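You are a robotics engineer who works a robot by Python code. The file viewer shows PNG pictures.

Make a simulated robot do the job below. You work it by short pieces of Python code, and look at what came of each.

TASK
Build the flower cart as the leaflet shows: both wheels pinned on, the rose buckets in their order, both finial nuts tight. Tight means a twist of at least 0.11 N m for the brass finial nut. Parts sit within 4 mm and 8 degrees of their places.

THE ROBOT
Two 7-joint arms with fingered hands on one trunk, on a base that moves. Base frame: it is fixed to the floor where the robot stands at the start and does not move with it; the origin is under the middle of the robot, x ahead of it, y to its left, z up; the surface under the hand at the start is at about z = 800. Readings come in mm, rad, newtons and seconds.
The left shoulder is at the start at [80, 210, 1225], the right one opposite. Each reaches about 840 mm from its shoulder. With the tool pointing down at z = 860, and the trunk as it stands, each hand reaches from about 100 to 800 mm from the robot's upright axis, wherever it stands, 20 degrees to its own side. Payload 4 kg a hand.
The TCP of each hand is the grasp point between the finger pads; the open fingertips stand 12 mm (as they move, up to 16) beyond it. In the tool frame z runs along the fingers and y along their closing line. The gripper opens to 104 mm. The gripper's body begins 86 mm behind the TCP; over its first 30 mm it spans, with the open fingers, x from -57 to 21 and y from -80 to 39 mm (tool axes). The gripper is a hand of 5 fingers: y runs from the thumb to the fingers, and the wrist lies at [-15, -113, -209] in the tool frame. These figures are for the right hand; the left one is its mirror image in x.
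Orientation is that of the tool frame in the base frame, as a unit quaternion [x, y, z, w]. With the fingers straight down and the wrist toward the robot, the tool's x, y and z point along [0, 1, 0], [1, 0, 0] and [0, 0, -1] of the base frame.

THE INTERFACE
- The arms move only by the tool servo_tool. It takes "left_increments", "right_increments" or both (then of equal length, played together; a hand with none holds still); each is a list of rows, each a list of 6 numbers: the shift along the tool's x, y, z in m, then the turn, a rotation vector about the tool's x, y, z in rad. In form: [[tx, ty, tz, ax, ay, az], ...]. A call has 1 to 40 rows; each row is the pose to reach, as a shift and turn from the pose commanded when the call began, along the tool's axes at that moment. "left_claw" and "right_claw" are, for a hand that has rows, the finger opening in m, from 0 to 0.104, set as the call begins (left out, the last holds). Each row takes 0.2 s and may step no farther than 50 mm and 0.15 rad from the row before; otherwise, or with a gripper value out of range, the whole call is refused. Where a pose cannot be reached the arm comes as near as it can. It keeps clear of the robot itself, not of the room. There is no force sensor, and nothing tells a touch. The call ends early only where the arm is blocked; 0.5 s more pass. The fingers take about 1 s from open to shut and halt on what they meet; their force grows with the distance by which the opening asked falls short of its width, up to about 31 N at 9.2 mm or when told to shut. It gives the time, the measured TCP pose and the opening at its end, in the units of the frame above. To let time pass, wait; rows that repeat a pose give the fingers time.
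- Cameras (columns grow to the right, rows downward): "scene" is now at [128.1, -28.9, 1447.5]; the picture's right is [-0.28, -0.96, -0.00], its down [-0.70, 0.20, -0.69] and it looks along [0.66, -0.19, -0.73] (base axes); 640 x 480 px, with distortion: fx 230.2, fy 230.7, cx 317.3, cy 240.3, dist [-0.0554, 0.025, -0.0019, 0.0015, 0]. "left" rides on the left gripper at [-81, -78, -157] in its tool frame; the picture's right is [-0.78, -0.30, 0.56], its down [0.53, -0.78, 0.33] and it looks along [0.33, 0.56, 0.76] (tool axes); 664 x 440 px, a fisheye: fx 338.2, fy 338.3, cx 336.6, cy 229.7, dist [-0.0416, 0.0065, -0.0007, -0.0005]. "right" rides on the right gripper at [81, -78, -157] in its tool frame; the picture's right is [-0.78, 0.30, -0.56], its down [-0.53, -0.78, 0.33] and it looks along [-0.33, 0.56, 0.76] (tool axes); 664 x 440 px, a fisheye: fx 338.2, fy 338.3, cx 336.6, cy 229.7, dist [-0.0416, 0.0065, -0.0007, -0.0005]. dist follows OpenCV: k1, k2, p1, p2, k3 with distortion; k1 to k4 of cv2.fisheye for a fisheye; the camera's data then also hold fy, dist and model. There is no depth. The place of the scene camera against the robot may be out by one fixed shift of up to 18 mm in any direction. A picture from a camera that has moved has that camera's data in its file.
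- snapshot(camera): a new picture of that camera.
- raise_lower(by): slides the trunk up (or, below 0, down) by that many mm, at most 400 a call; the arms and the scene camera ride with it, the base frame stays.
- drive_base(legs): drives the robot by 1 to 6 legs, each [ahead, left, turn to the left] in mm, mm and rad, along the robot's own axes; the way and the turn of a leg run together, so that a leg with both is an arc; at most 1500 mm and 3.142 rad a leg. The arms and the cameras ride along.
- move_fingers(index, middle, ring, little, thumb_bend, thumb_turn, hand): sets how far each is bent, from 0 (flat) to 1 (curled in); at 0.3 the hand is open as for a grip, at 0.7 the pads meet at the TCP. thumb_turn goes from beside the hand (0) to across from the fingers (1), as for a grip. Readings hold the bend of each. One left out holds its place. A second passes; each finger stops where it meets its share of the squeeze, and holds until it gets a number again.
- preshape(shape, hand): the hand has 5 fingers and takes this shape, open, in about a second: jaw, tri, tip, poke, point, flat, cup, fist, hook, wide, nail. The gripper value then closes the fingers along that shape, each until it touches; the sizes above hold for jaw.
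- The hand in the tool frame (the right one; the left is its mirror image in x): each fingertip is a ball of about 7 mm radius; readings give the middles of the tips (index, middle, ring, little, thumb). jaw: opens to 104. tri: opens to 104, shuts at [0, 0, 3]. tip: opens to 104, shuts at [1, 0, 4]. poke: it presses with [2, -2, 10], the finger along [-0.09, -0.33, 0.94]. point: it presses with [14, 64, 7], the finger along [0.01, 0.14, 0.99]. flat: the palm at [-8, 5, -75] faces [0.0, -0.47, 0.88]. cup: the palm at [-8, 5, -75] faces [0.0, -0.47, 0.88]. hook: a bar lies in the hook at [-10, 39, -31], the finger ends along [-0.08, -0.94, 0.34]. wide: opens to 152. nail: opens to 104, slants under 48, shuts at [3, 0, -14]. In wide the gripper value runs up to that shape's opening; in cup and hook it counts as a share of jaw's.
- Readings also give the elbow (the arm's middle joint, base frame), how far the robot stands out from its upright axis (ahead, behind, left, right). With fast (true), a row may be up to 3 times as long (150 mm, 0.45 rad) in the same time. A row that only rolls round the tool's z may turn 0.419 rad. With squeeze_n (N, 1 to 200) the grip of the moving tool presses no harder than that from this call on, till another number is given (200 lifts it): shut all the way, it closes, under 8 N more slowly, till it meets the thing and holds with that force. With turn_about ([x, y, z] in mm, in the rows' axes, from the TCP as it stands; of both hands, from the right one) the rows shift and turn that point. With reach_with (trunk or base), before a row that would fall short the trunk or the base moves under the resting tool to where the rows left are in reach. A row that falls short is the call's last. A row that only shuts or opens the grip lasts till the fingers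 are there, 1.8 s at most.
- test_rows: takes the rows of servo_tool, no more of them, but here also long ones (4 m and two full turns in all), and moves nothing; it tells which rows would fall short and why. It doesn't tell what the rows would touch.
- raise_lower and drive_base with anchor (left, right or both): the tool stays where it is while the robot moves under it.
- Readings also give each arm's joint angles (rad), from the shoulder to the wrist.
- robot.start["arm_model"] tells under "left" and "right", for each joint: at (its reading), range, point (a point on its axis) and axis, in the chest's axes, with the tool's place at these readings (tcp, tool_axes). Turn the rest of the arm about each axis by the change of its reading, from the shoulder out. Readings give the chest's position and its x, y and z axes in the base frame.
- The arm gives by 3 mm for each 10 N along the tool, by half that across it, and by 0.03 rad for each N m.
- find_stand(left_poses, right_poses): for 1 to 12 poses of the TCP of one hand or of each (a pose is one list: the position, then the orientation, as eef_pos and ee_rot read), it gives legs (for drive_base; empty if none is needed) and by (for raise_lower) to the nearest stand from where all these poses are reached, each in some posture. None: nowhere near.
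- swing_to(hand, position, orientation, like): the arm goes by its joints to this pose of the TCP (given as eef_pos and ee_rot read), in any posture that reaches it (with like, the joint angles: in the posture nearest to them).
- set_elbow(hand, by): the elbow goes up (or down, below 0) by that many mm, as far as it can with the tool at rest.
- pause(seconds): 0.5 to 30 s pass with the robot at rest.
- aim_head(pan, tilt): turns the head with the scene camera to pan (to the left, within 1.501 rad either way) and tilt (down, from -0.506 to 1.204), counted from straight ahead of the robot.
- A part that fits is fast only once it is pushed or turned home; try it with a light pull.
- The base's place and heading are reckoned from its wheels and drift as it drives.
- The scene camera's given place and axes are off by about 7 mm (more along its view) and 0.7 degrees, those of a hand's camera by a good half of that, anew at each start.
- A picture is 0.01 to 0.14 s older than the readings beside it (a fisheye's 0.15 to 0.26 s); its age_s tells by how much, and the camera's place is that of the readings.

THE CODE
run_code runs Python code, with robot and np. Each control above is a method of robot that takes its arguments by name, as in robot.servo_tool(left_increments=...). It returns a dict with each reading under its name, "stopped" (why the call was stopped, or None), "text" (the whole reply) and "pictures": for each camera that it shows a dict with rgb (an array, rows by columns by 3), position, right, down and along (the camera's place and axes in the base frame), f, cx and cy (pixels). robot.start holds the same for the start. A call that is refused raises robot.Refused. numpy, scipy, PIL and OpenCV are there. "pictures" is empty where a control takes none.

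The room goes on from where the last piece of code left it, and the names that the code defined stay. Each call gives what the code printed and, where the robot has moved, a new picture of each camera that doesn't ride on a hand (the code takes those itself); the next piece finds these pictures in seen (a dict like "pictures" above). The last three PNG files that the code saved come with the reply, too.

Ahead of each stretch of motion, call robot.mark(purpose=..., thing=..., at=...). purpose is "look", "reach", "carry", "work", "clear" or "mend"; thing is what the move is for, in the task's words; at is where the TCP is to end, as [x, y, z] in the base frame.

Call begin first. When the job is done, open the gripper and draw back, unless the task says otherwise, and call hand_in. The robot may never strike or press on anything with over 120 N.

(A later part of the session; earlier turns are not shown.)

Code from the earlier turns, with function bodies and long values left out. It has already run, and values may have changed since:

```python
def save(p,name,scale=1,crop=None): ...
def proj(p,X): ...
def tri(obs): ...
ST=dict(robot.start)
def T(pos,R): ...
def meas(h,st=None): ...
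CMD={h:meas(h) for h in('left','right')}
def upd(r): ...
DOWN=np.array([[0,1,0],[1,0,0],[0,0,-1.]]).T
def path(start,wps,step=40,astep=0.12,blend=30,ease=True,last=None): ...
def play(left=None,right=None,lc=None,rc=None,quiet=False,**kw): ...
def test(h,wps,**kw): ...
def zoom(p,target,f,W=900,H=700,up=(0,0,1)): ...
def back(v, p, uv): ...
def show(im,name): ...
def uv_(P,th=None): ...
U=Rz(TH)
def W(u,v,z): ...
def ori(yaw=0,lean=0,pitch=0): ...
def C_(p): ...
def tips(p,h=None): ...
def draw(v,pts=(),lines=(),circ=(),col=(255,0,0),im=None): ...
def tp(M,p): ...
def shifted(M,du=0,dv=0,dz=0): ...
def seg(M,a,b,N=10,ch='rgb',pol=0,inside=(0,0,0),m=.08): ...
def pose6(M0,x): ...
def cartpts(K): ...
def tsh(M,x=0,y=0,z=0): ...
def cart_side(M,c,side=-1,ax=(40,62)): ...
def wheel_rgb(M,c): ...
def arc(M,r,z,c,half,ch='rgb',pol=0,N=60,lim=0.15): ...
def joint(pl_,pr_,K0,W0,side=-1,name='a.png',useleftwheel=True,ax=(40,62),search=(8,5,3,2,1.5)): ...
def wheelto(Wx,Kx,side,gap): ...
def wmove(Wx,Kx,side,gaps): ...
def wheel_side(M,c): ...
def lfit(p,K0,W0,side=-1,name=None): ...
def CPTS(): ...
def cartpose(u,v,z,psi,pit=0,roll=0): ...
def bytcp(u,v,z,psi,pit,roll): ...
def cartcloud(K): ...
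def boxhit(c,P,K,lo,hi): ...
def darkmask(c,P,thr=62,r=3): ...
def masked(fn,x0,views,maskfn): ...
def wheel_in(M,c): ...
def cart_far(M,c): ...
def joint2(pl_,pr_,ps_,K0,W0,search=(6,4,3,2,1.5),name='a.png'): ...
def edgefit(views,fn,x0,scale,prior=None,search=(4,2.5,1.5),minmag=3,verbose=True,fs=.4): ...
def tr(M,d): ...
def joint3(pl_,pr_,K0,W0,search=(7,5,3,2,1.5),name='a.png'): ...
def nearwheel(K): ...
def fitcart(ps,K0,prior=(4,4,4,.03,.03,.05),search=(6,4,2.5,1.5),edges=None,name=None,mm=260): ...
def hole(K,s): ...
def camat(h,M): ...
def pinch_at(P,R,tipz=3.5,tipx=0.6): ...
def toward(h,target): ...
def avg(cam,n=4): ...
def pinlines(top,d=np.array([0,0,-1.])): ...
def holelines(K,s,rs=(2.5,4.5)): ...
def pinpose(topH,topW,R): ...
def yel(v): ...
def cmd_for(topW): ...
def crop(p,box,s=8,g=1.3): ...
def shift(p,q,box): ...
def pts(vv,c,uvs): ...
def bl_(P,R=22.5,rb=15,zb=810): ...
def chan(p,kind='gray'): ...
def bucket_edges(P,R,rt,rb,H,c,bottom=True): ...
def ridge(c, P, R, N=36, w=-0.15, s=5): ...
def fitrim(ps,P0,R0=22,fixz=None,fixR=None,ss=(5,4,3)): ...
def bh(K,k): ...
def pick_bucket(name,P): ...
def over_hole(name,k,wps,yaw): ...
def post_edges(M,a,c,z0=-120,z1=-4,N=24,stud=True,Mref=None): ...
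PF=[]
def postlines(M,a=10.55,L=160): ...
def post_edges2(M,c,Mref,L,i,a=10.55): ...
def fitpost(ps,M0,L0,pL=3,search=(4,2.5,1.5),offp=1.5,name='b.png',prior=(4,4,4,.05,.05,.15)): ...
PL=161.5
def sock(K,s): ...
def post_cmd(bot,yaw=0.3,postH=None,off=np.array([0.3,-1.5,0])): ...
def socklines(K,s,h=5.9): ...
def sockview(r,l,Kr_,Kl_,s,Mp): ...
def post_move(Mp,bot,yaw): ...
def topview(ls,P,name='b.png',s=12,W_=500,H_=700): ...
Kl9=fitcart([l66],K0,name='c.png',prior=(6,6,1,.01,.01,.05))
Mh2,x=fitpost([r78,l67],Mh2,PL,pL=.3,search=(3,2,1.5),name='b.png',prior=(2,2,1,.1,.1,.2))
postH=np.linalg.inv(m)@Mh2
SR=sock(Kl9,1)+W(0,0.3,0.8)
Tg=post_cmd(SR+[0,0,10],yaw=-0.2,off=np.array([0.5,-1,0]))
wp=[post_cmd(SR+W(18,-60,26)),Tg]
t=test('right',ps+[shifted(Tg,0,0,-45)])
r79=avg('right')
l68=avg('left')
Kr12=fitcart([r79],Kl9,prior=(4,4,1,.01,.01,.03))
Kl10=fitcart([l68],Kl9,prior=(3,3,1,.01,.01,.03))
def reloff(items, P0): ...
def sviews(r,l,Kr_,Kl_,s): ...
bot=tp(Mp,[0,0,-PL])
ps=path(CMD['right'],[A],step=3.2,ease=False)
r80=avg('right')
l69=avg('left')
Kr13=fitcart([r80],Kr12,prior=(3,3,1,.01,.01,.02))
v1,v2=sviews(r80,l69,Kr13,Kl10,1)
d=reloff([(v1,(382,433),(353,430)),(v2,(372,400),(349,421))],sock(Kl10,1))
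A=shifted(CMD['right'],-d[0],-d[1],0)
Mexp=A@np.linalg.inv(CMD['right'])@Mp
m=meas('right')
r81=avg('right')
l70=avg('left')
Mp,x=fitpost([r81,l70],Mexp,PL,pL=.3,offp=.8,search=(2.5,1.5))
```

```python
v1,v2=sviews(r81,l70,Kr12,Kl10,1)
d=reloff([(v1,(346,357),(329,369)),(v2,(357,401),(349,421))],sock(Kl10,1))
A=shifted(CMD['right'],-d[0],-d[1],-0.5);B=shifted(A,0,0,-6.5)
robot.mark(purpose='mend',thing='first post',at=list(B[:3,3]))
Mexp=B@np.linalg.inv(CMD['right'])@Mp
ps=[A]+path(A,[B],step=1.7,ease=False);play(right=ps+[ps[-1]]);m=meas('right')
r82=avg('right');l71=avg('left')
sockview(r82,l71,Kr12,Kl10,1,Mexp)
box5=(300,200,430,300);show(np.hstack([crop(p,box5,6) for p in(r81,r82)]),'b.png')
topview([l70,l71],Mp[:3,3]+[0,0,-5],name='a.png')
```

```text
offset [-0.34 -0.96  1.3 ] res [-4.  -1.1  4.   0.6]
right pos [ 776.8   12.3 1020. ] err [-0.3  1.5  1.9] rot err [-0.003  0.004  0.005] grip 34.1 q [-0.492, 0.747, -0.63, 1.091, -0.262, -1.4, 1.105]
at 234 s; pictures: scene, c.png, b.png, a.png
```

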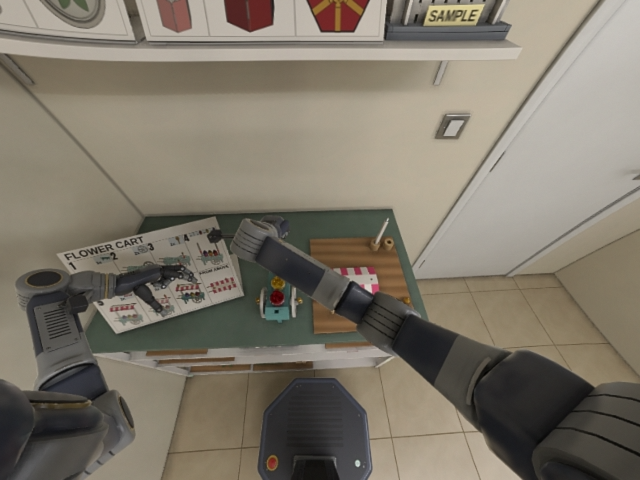

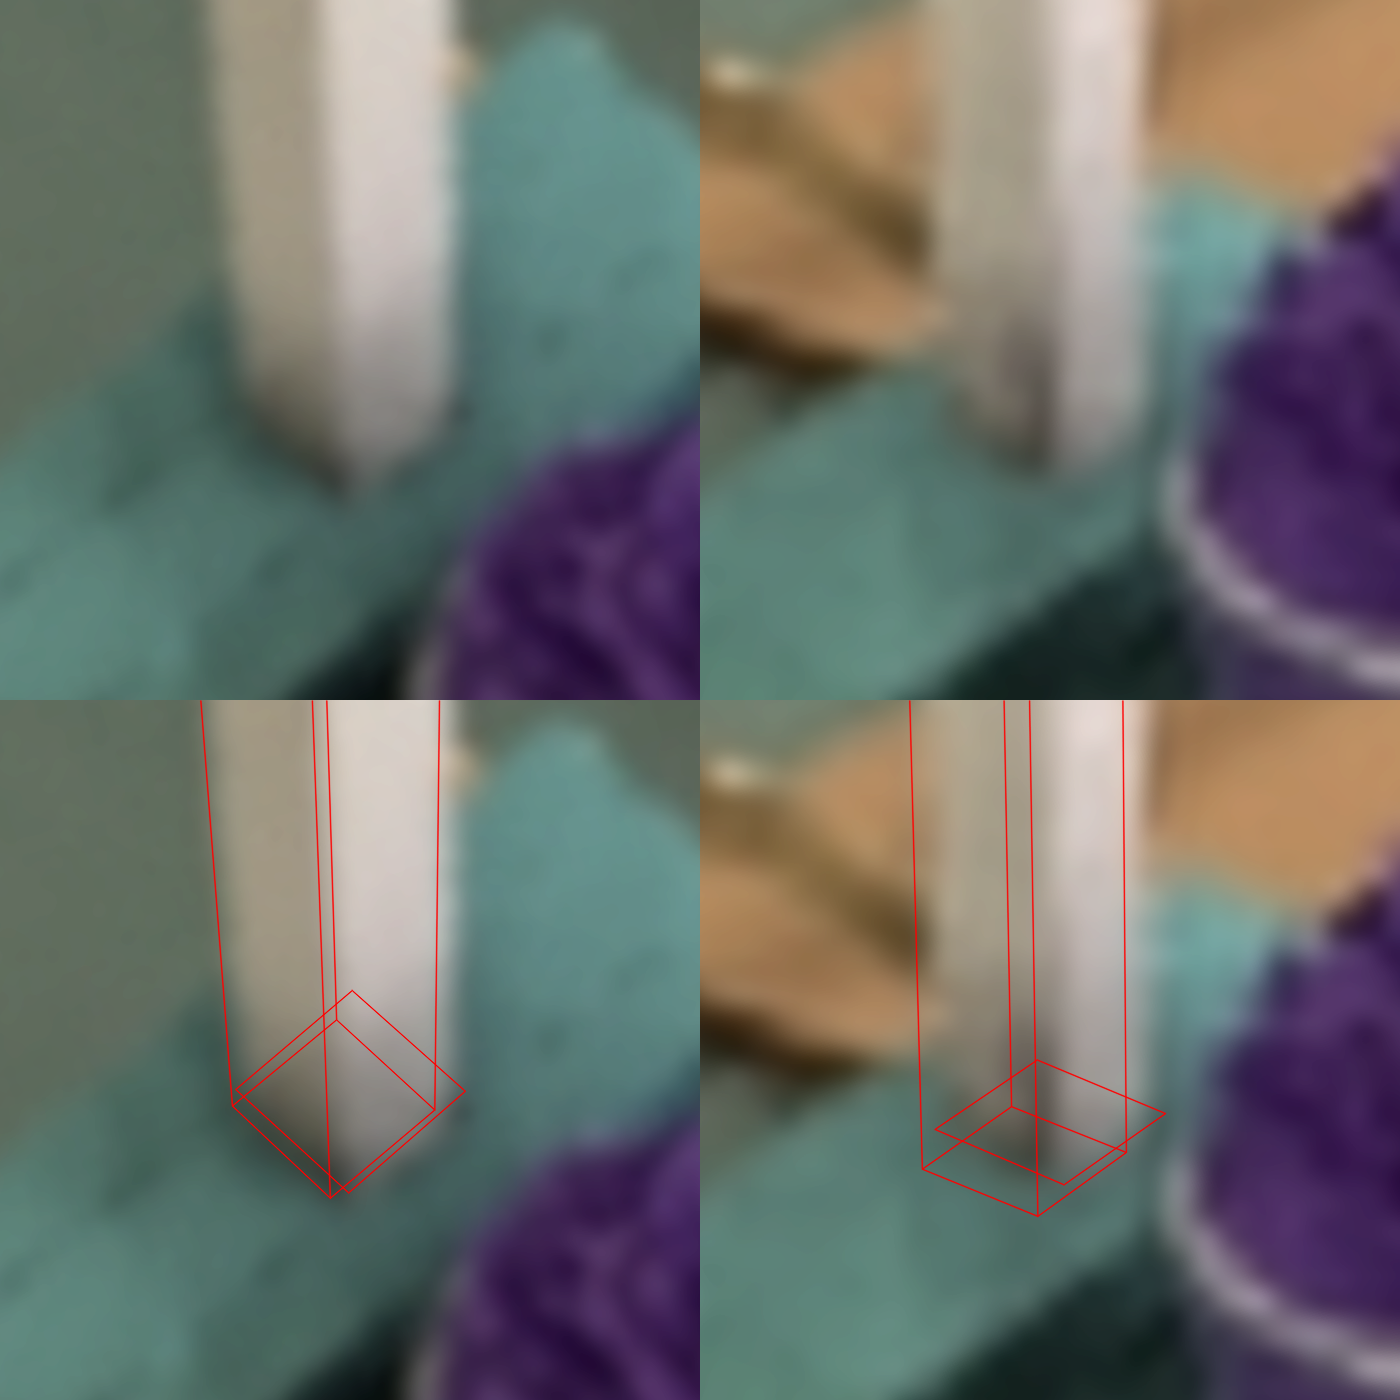

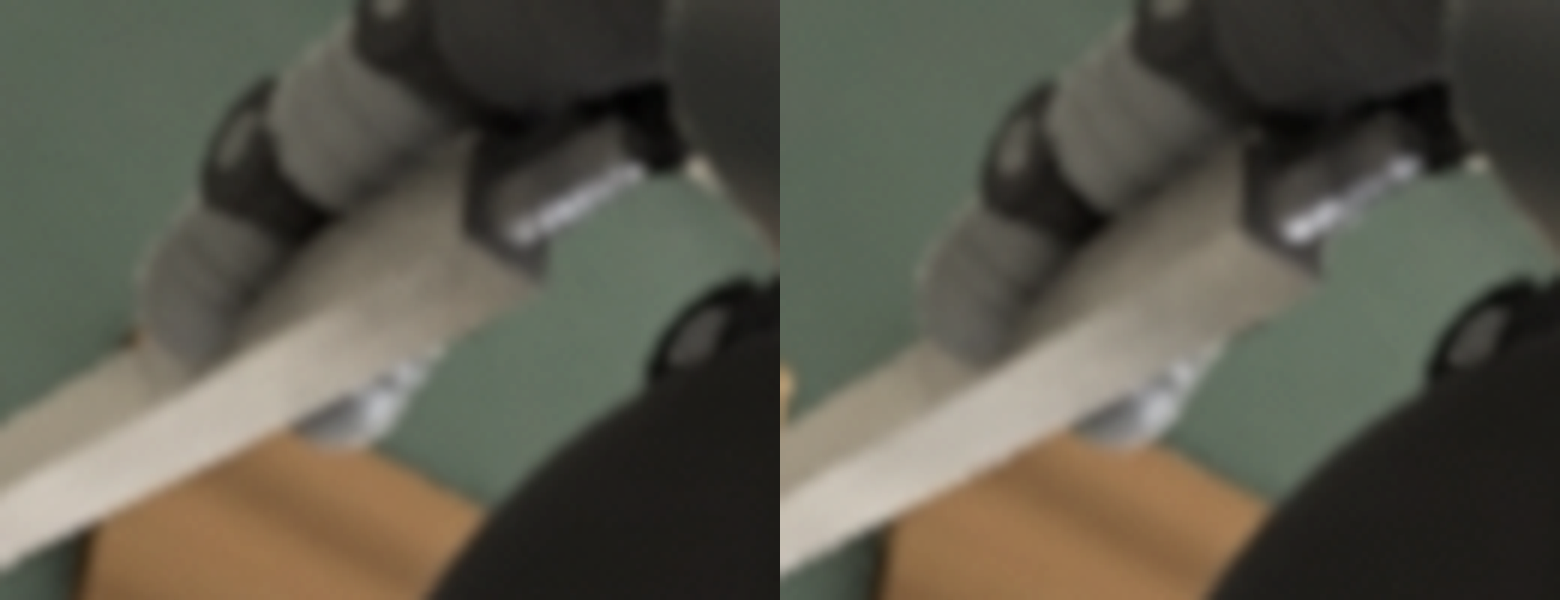

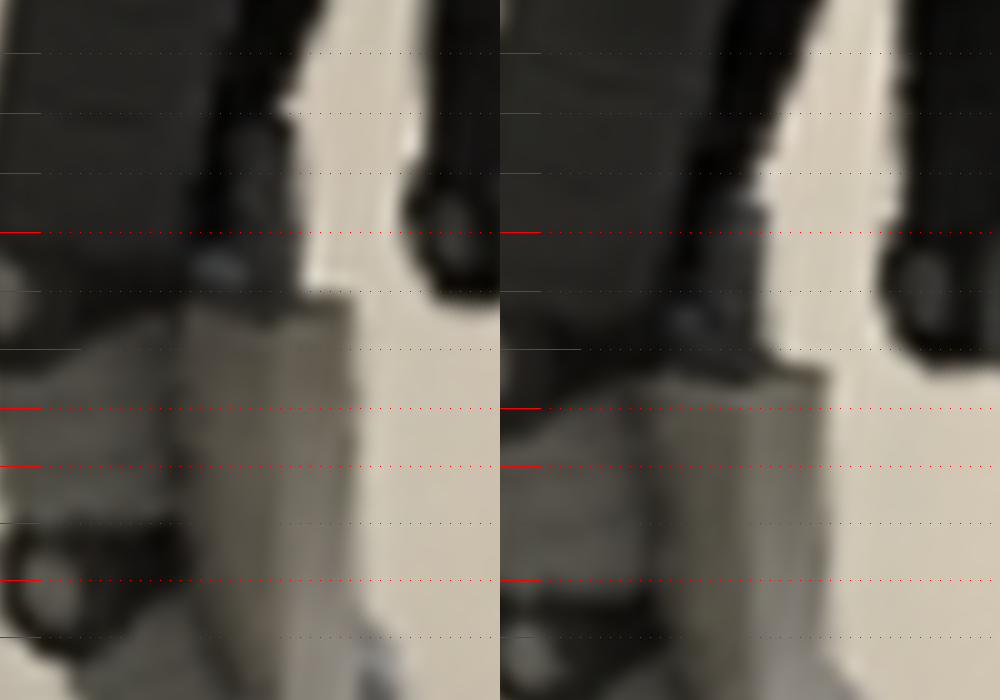

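```python
A=shifted(CMD['right'],-2.2,-1.0,-8);B=shifted(A,-0.3,-0.2,-19)
robot.mark(purpose='mend',thing='first post',at=list(B[:3,3]))
ps=path(CMD['right'],[A,B],step=3.4,ease=False,blend=3);play(right=ps+[ps[-1]]);m=meas('right')
r83=avg('right');l72=avg('left')
show(np.hstack([crop(p,box5,6) for p in(r82,r83)]),'b.png')
Mr=T(sock(Kl10,1)+[0,0,131.5],U)
topview([l71,l72],Mr[:3,3]+[0,0,10],name='a.png')
cl=C_(l72);vl=zoom(cl,Mr[:3,3]+[0,0,-55],3000,500,1200);show(np.hstack([vl['rgb'],draw(vl,lines=postlines(Mr,L=131.5))]),'c.png')
bw=(400,190,480,265);print('cart',shift(l68,l72,bw),ST['right_bend'])
```

```text
right pos [774.6  11.3 993.3] err [0.2 0.8 2.2] rot err [-0.003 -0.004  0.005] grip 35.4 q [-0.482, 0.721, -0.665, 1.052, -0.272, -1.34, 1.154]
cart (array([-0.29,  0.07], dtype=float32), 0.986) [0.57, 0.57, 0.95, 0.96, 0.56, 1.0]
at 236 s; pictures: scene, b.png, a.png, c.png
```

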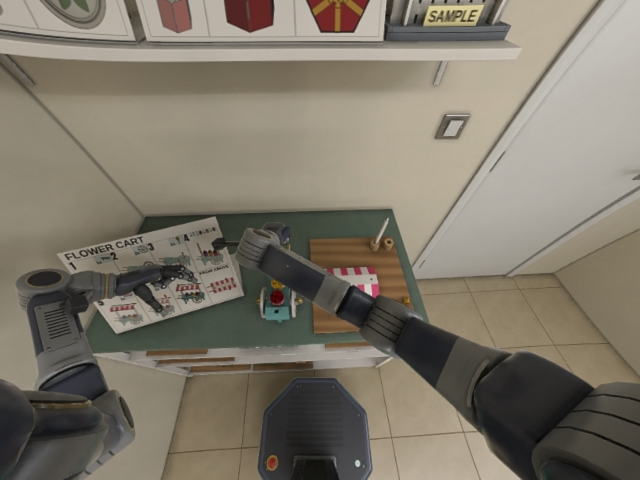

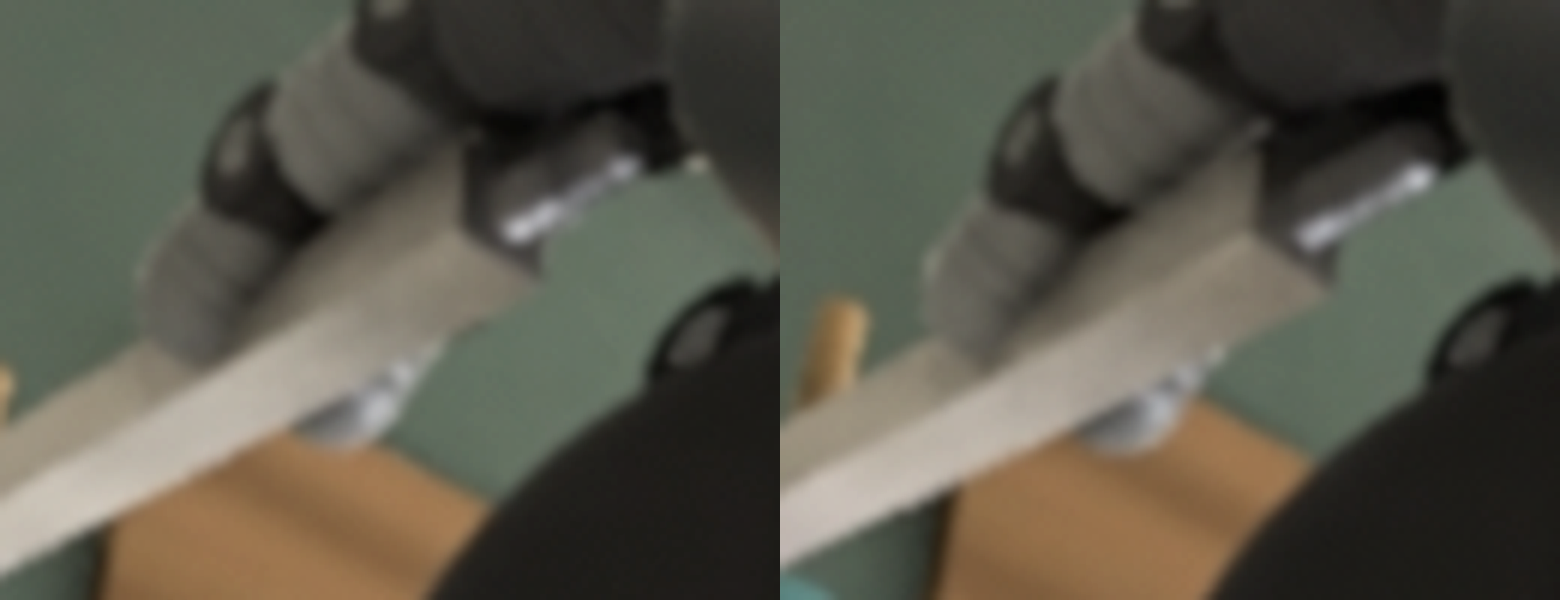

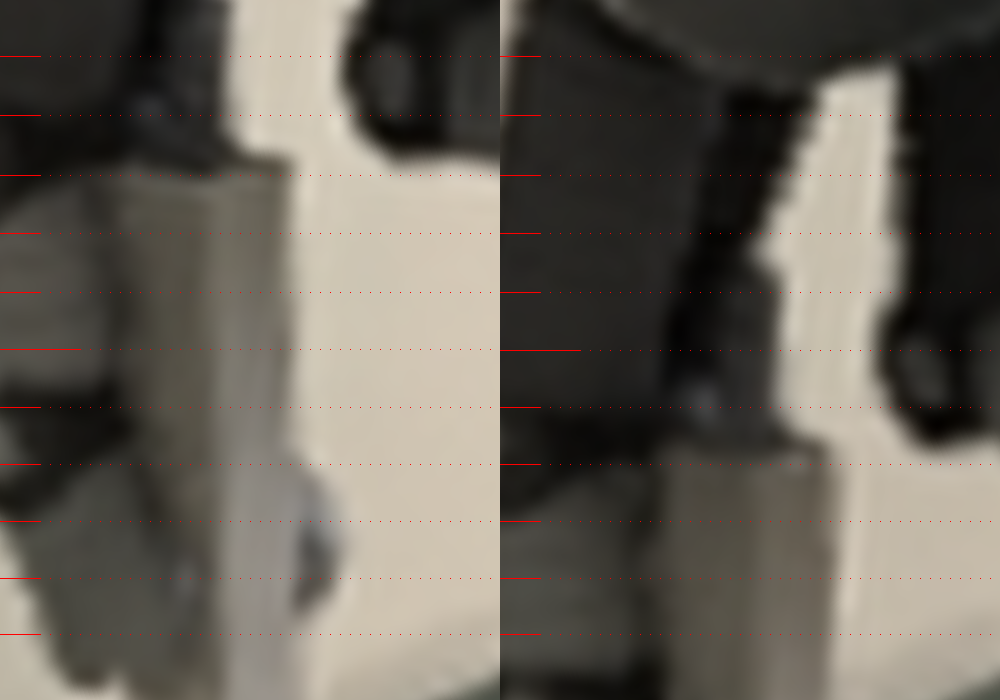

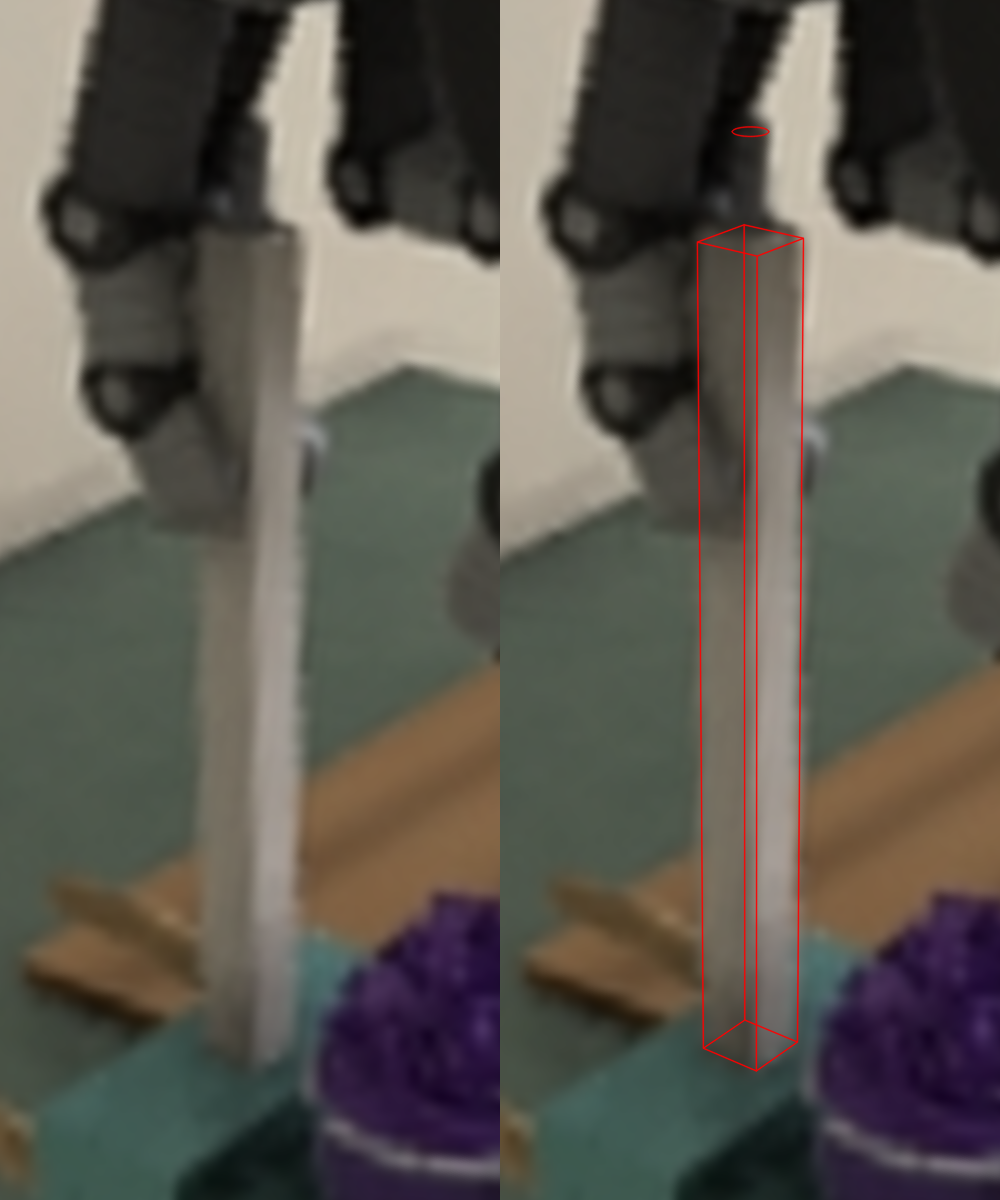

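```python
robot.mark(purpose='mend',thing='first post',at=list(CMD['right'][:3,3]))
r=upd(robot.move_fingers(middle=0.42,hand='right'));print(ST['right_fingertips'],ST['right_bend'],r['stopped'])
r84=avg('right');l73=avg('left')
box6=(280,180,430,320);show(np.hstack([crop(p,box6,5) for p in(r83,r84)]),'b.png')
cl=C_(l73);vl=zoom(cl,Mr[:3,3]+[0,0,-55],3000,500,1200);show(np.hstack([vl['rgb'],draw(vl,lines=postlines(Mr,L=131.5))]),'c.png')
print('cart',shift(l68,l73,bw))
```

```text
[[8.0, 23.6, 3.8], [-7.9, 45.3, 4.5], [-25.0, -7.1, -56.3], [-35.9, -7.9, -62.1], [0.0, -24.7, 2.6]] [0.57, 0.41, 0.95, 0.96, 0.56, 1.0] None
cart (array([ 0.13, -0.21], dtype=float32), 0.985)
at 237 s; pictures: scene, b.png, c.png
```

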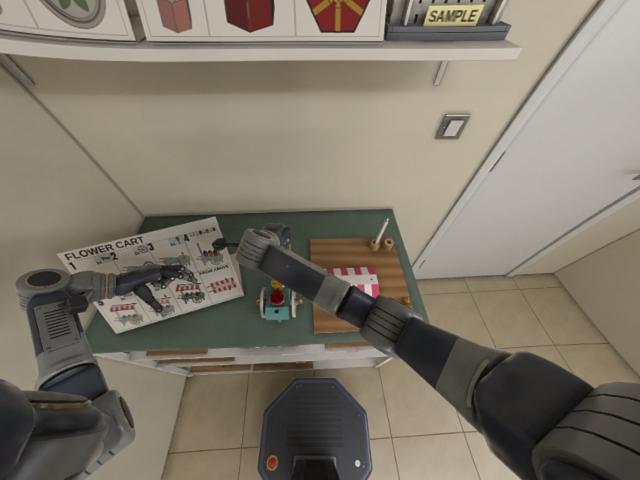

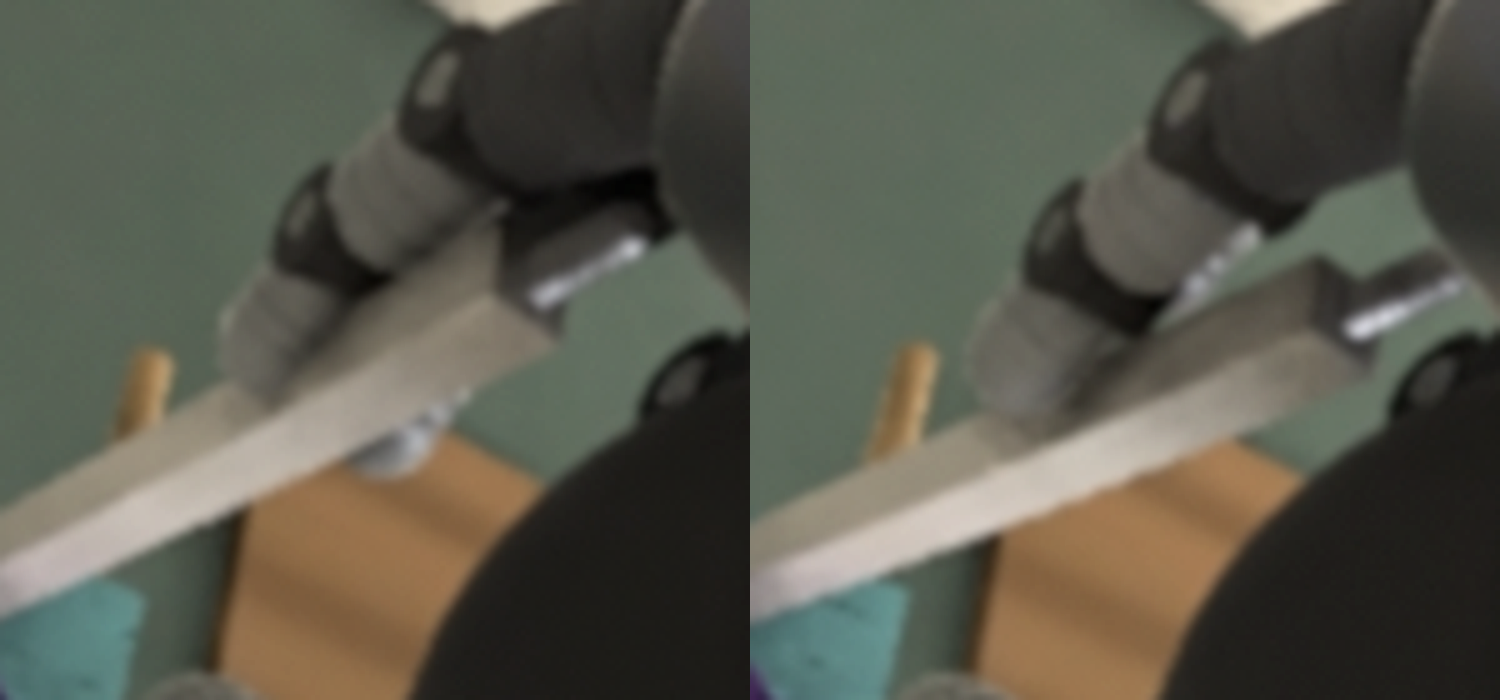

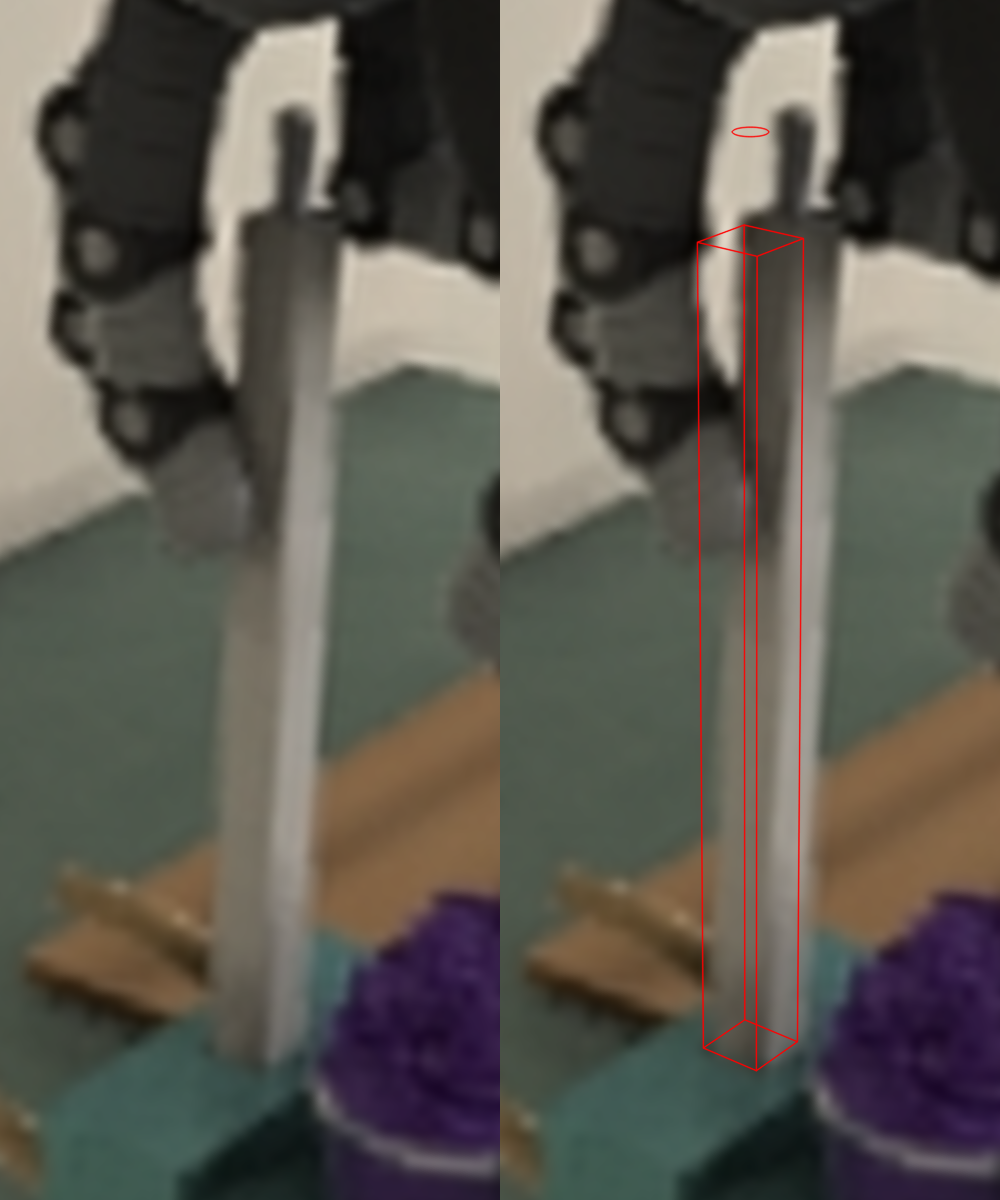

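```python
w1=shifted(CMD['right'],10,0,72)
robot.mark(purpose='clear',thing='first post',at=list(w1[:3,3]))
play(right=[CMD['right']],rc=76);print(ST['right_fingertips'])
r85=avg('right',2);l74=avg('left',2)
show(np.hstack([crop(p,box6,5) for p in(r84,r85)]),'b.png')
cl=C_(l74);vl=zoom(cl,Mr[:3,3]+[0,0,-55],3000,500,1200);show(np.hstack([vl['rgb'],draw(vl,lines=postlines(Mr,L=131.5))]),'c.png')
print('cart',shift(l68,l74,bw))
```

```text
right pos [772.3  10.5 991.3] err [-2.1  0.   0.2] rot err [-0.003  0.004  0.004] grip 74.6 q [-0.482, 0.719, -0.665, 1.049, -0.269, -1.342, 1.154]
[[9.0, 45.9, 3.2], [-8.8, 45.8, 4.2], [-25.0, -7.1, -56.3], [-35.9, -7.9, -62.1], [0.1, -46.1, 3.1]]
cart (array([-0.39, -0.1 ], dtype=float32), 0.972)
at 238 s; pictures: scene, b.png, c.png
```

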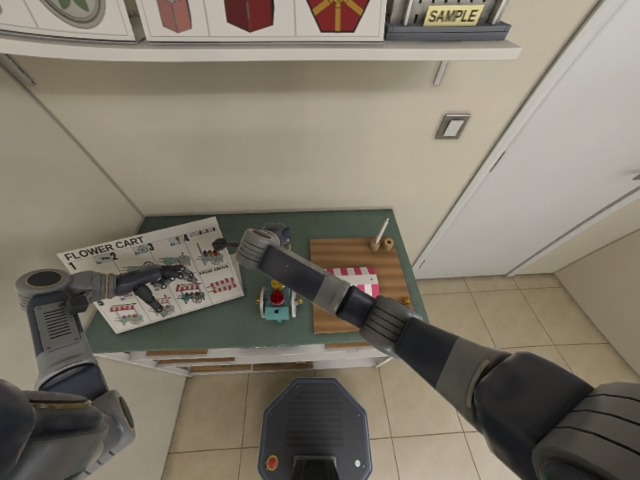

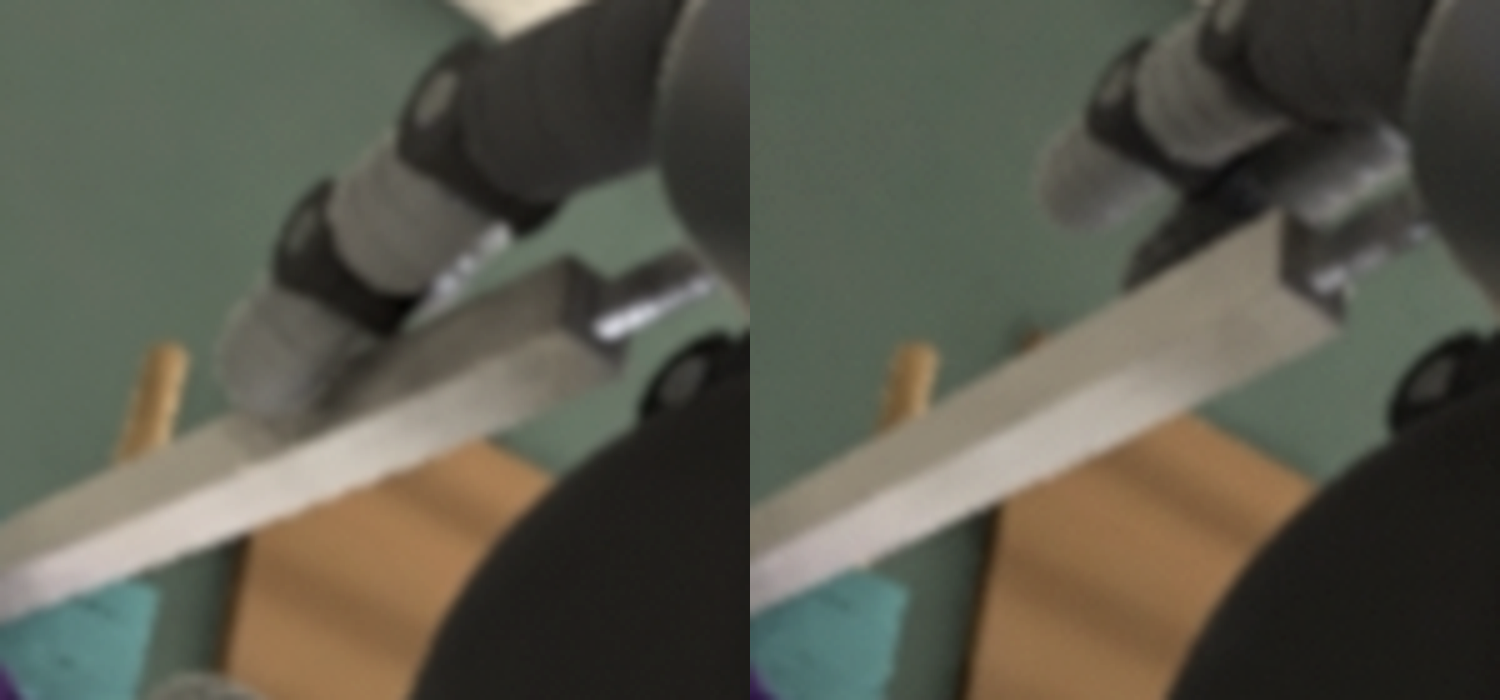

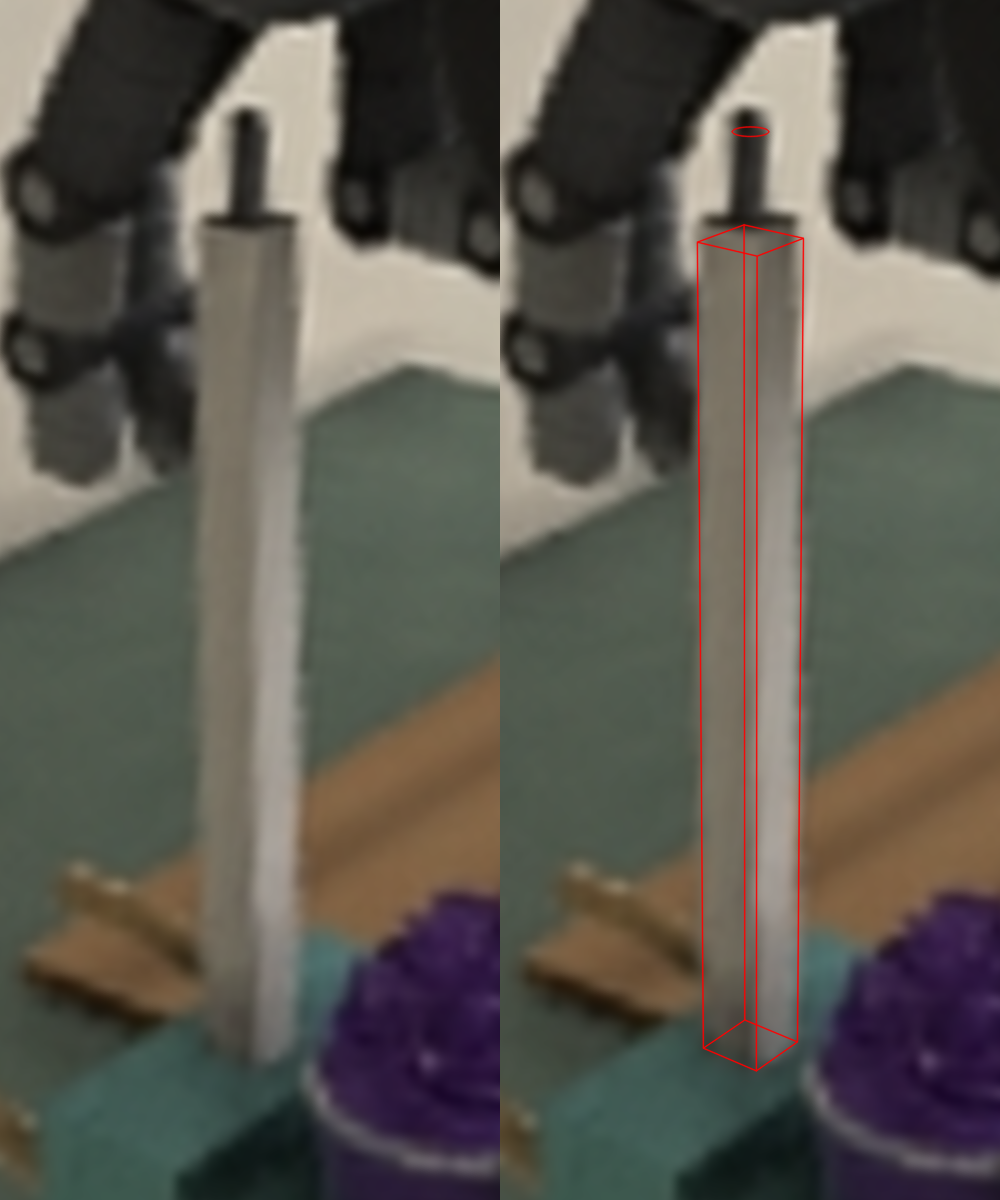

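```python
w1=shifted(CMD['right'],8,0,80)
prePost=pinch_at(PF[0][:3,3]+[0,0,38],ori(-1),tipz=3.5,tipx=0.6)
ps=path(CMD['right'],[w1,shifted(prePost,-15,45,50),prePost],step=34,blend=16,last=11)
print([uv_(p[:3,3]).round(0) for p in ps])
robot.mark(purpose='reach',thing='second post',at=list(prePost[:3,3]))
play(right=ps)
upd(robot.preshape(shape='tip',hand='right'));m=meas('right')
r86=avg('right');l75=avg('left');save(l75,'a.png',2)
cr=C_(r86);cl=C_(l75);P1=PF[0][:3,3]
v=zoom(cr,P1+[0,0,-25],2000,700,900);vl=zoom(cl,P1+[0,0,-45],4000,700,900)
show(np.hstack([draw(v,lines=postlines(PF[0]),pts=tips(r86)[[0,4]]),draw(vl,lines=postlines(PF[0]),pts=tips(r86)[[0,4]])]),'b.png')
```

```text
[array([ 733.,  256., 1013.]), array([ 736.,  256., 1046.]), array([ 742.,  247., 1070.]), array([ 751.,  215., 1070.]), array([ 761.,  183., 1069.]), array([ 770.,  150., 1069.]), array([ 780.,  118., 1068.]), array([ 790.,   86., 1067.]), array([ 799.,   53., 1066.]), array([ 809.,   21., 1066.]), array([ 819.,  -12., 1065.]), array([ 828.,  -44., 1064.]), array([ 837.,  -73., 1056.]), array([ 844.,  -92., 1036.]), array([ 848., -105., 1022.]), array([ 850., -113., 1014.])]
right pos [ 770.3 -376.  1013. ] err [-0.3  1.  -0.6] rot err [-0.001  0.002  0.002] grip 75.1 q [0.311, 0.731, -0.415, 1.077, 0.251, -1.11, 0.04]
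at 242 s; pictures: scene, a.png, b.png
```

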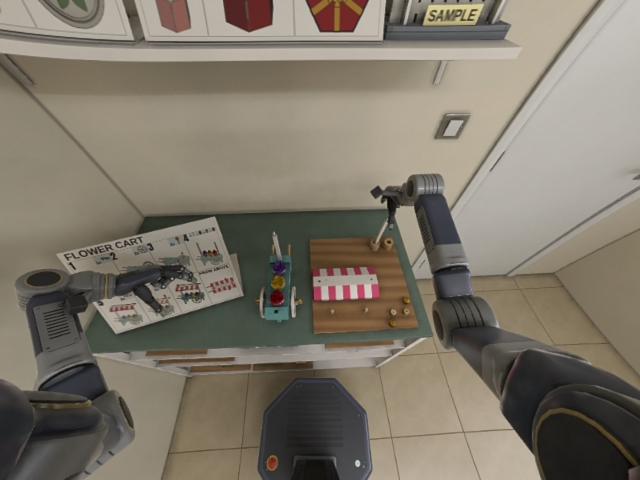

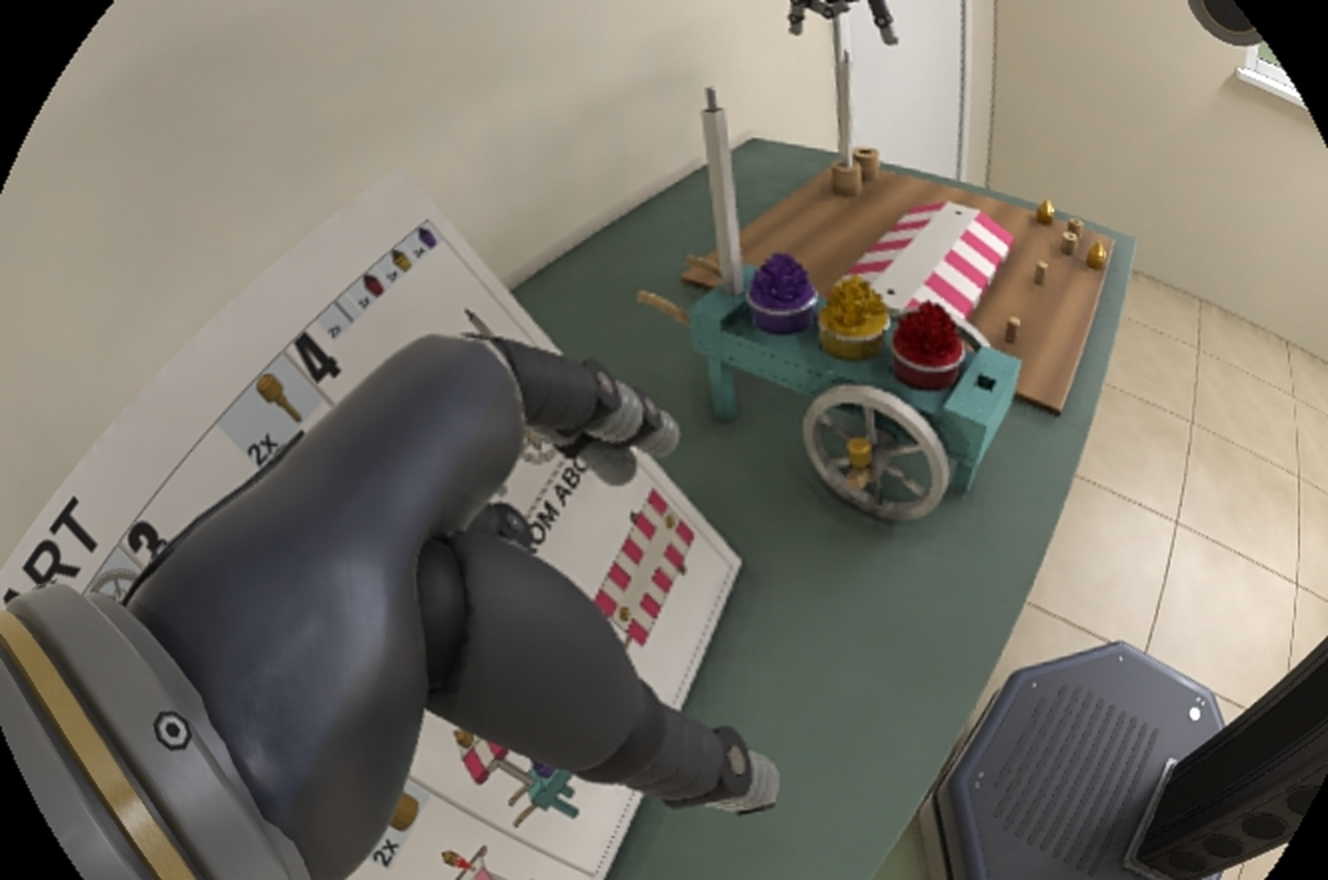

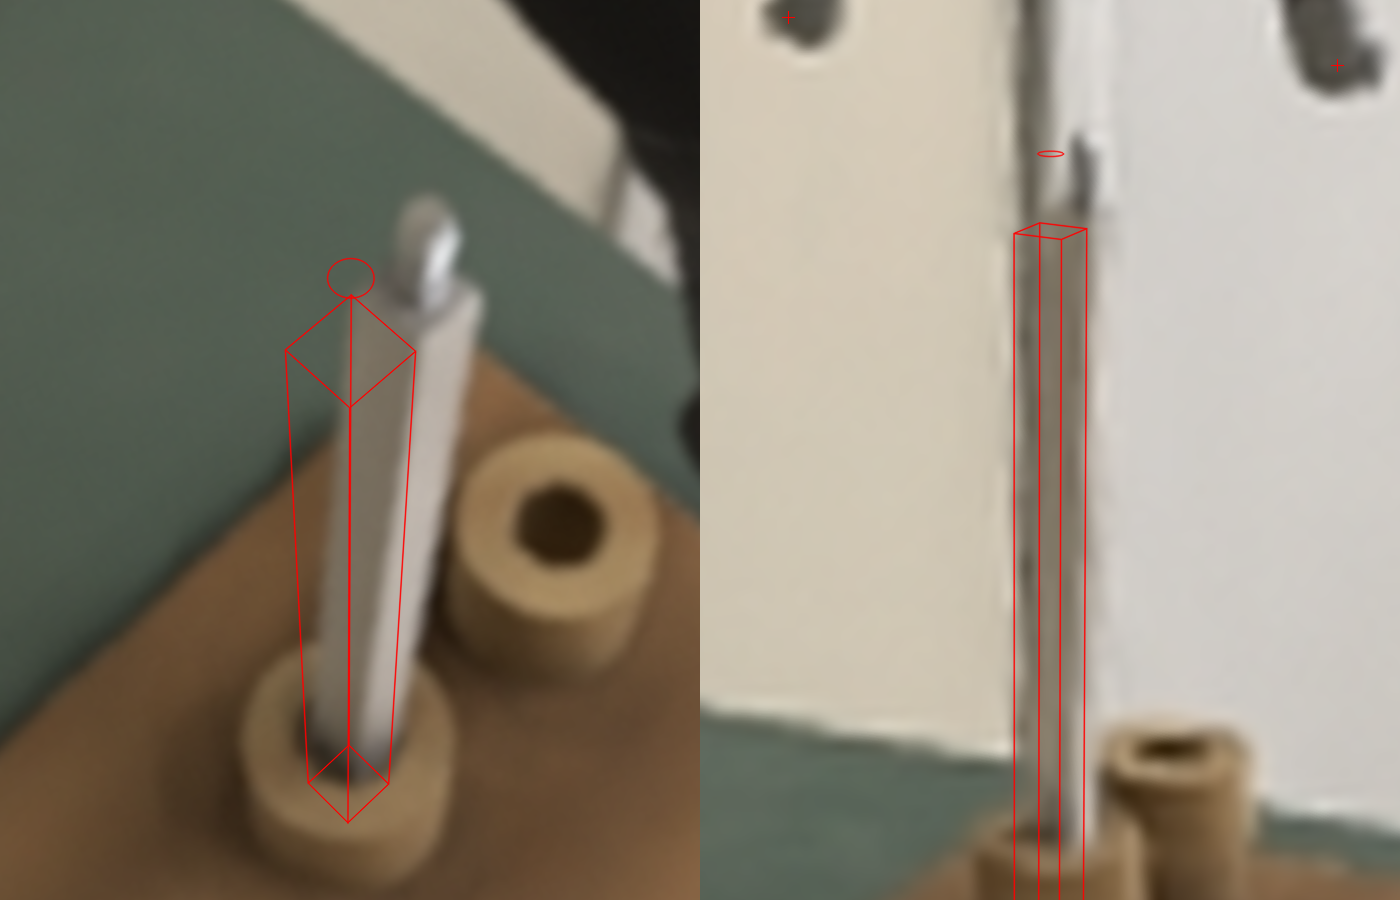

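```python
Xt,e=tri([(cr,back(v,cr,(430,213))),(cl,back(vl,cl,(383,136)))]);print(uv_(Xt),e)
Xb=W(850.6,-112,811);z=(Xt-Xb)/np.linalg.norm(Xt-Xb);x_=W(1,0,0)-z*(z@W(1,0,0));x_/=np.linalg.norm(x_)
M0=T(Xb+z*PL,np.c_[x_,np.cross(z,x_),z])
vs=[cr,cl]
def fn(x,c,i):
    Mx=pose6(M0,x[:6])
    if i: Mx=tr(Mx,x[6]*c['right'])
    E=post_edges(Mx,10.55,c,z0=-112,Mref=M0,stud=False)
    if i==0:
        h=5.27;E+=[seg(Mx,[-h,h,0],[h,h,0],4,m=.25,inside=(0,0,-1)),seg(Mx,[-h,h,0],[-h,-h,0],4,m=.25,inside=(0,0,-1))]
    return E
x,_=edgefit(vs,fn,np.zeros(7),[1,1,1,.01,.01,.05,1],prior=[3,3,.7,.03,.03,.3,1],search=(3,2,1.5))
Mx=pose6(M0,x[:6]);print(uv_(Mx[:3,3]),uv_(Mx[:3,2]),'yaw',np.degrees(np.arctan2(*uv_(Mx[:3,0])[1::-1])).round(1),x[6],uv_(tp(Mx,[0,0,-PL])))
show(np.hstack([draw(v,lines=postlines(Mx,L=120)),draw(vl,lines=postlines(Mx,L=120))]),'b.png');print(ST['right_fingertips'])
```

```text
[ 849.092 -123.634  989.104] [array([-0. ,  0.3]), array([-0.1, -0. ])]
n 130 med 0.19 in 0.88
[ 850.382 -123.529  972.445] [ 0.027 -0.114  0.993] yaw 0.1 -3.191301359438528 [ 846.087 -105.16   812.051]
[[2.0, 59.7, 2.5], [-9.8, -2.7, -41.7], [-25.0, -7.1, -56.3], [-35.9, -7.9, -62.1], [-0.9, -58.7, 2.0]]
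at 242 s; pictures: b.png
```

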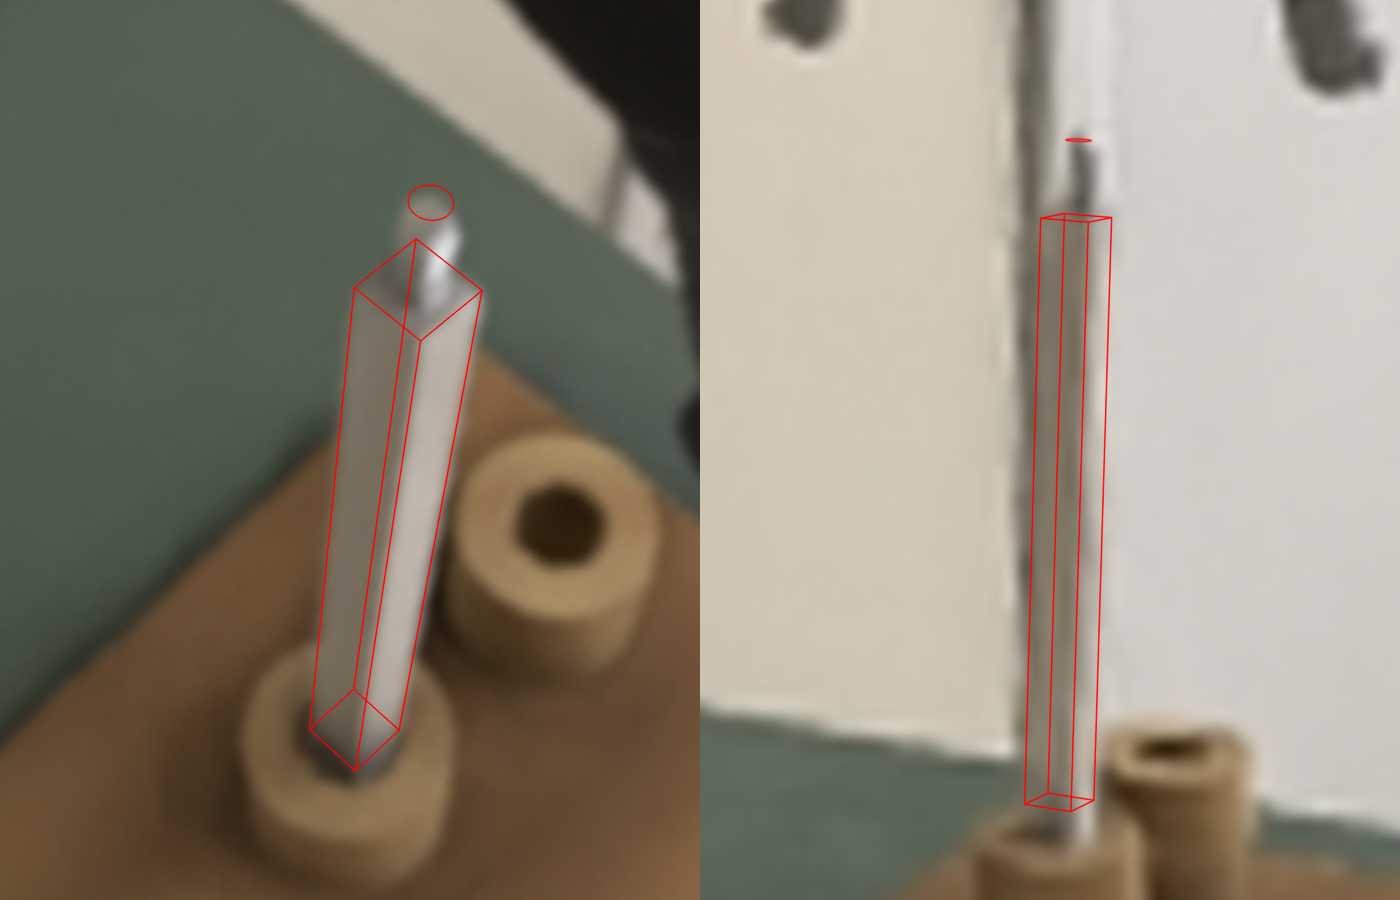

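```python
top2=W(849.8,-122.9,972.5);z=W(-0.004,-0.072,1);z/=np.linalg.norm(z);x_=W(1,0,0)-z*(z@W(1,0,0));x_/=np.linalg.norm(x_)
M2=T(top2,np.c_[x_,np.cross(z,x_),z])
Rg=M2[:3,:3]@DOWN
G=toward('right',pinch_at(top2-13*z,Rg,tipz=3.3,tipx=0.6)@T([0,1.5,0],np.eye(3)))
robot.mark(purpose='reach',thing='second post',at=list(G[:3,3]))
ps=path(CMD['right'],[tsh(G,z=-36),G],step=16,blend=10,last=6);play(right=ps+[ps[-1]],rc=30);print(ST['right_fingertips'])
r87=avg('right',2);l76=avg('left',2);cr=C_(r87);cl=C_(l76)
v=zoom(cr,top2+[0,0,-10],2200,700,700);vl=zoom(cl,top2+[0,0,-10],6000,700,700)
show(np.hstack([draw(v,lines=postlines(M2),pts=tips(r87)[[0,4]]),draw(vl,lines=postlines(M2),pts=tips(r87)[[0,4]])]),'b.png')
print([tp(np.linalg.inv(M2),t).round(1) for t in tips(r87)[[0,4]]])
```

```text
right pos [ 767.6 -388.9  965. ] err [-2.3  0.3  1.4] rot err [-0.004  0.005 -0.002] grip 26.0 q [0.328, 0.714, -0.379, 0.918, 0.361, -0.953, -0.08]
[[1.5, 16.9, 3.3], [-9.5, -4.8, -47.7], [-25.0, -7.1, -56.3], [-36.6, -7.5, -63.3], [1.1, -18.4, 3.2]]
[array([ 18.4,  -1.4, -10.7]), array([-16.9,  -1.6, -10.5])]
at 244 s; pictures: scene, b.png
```

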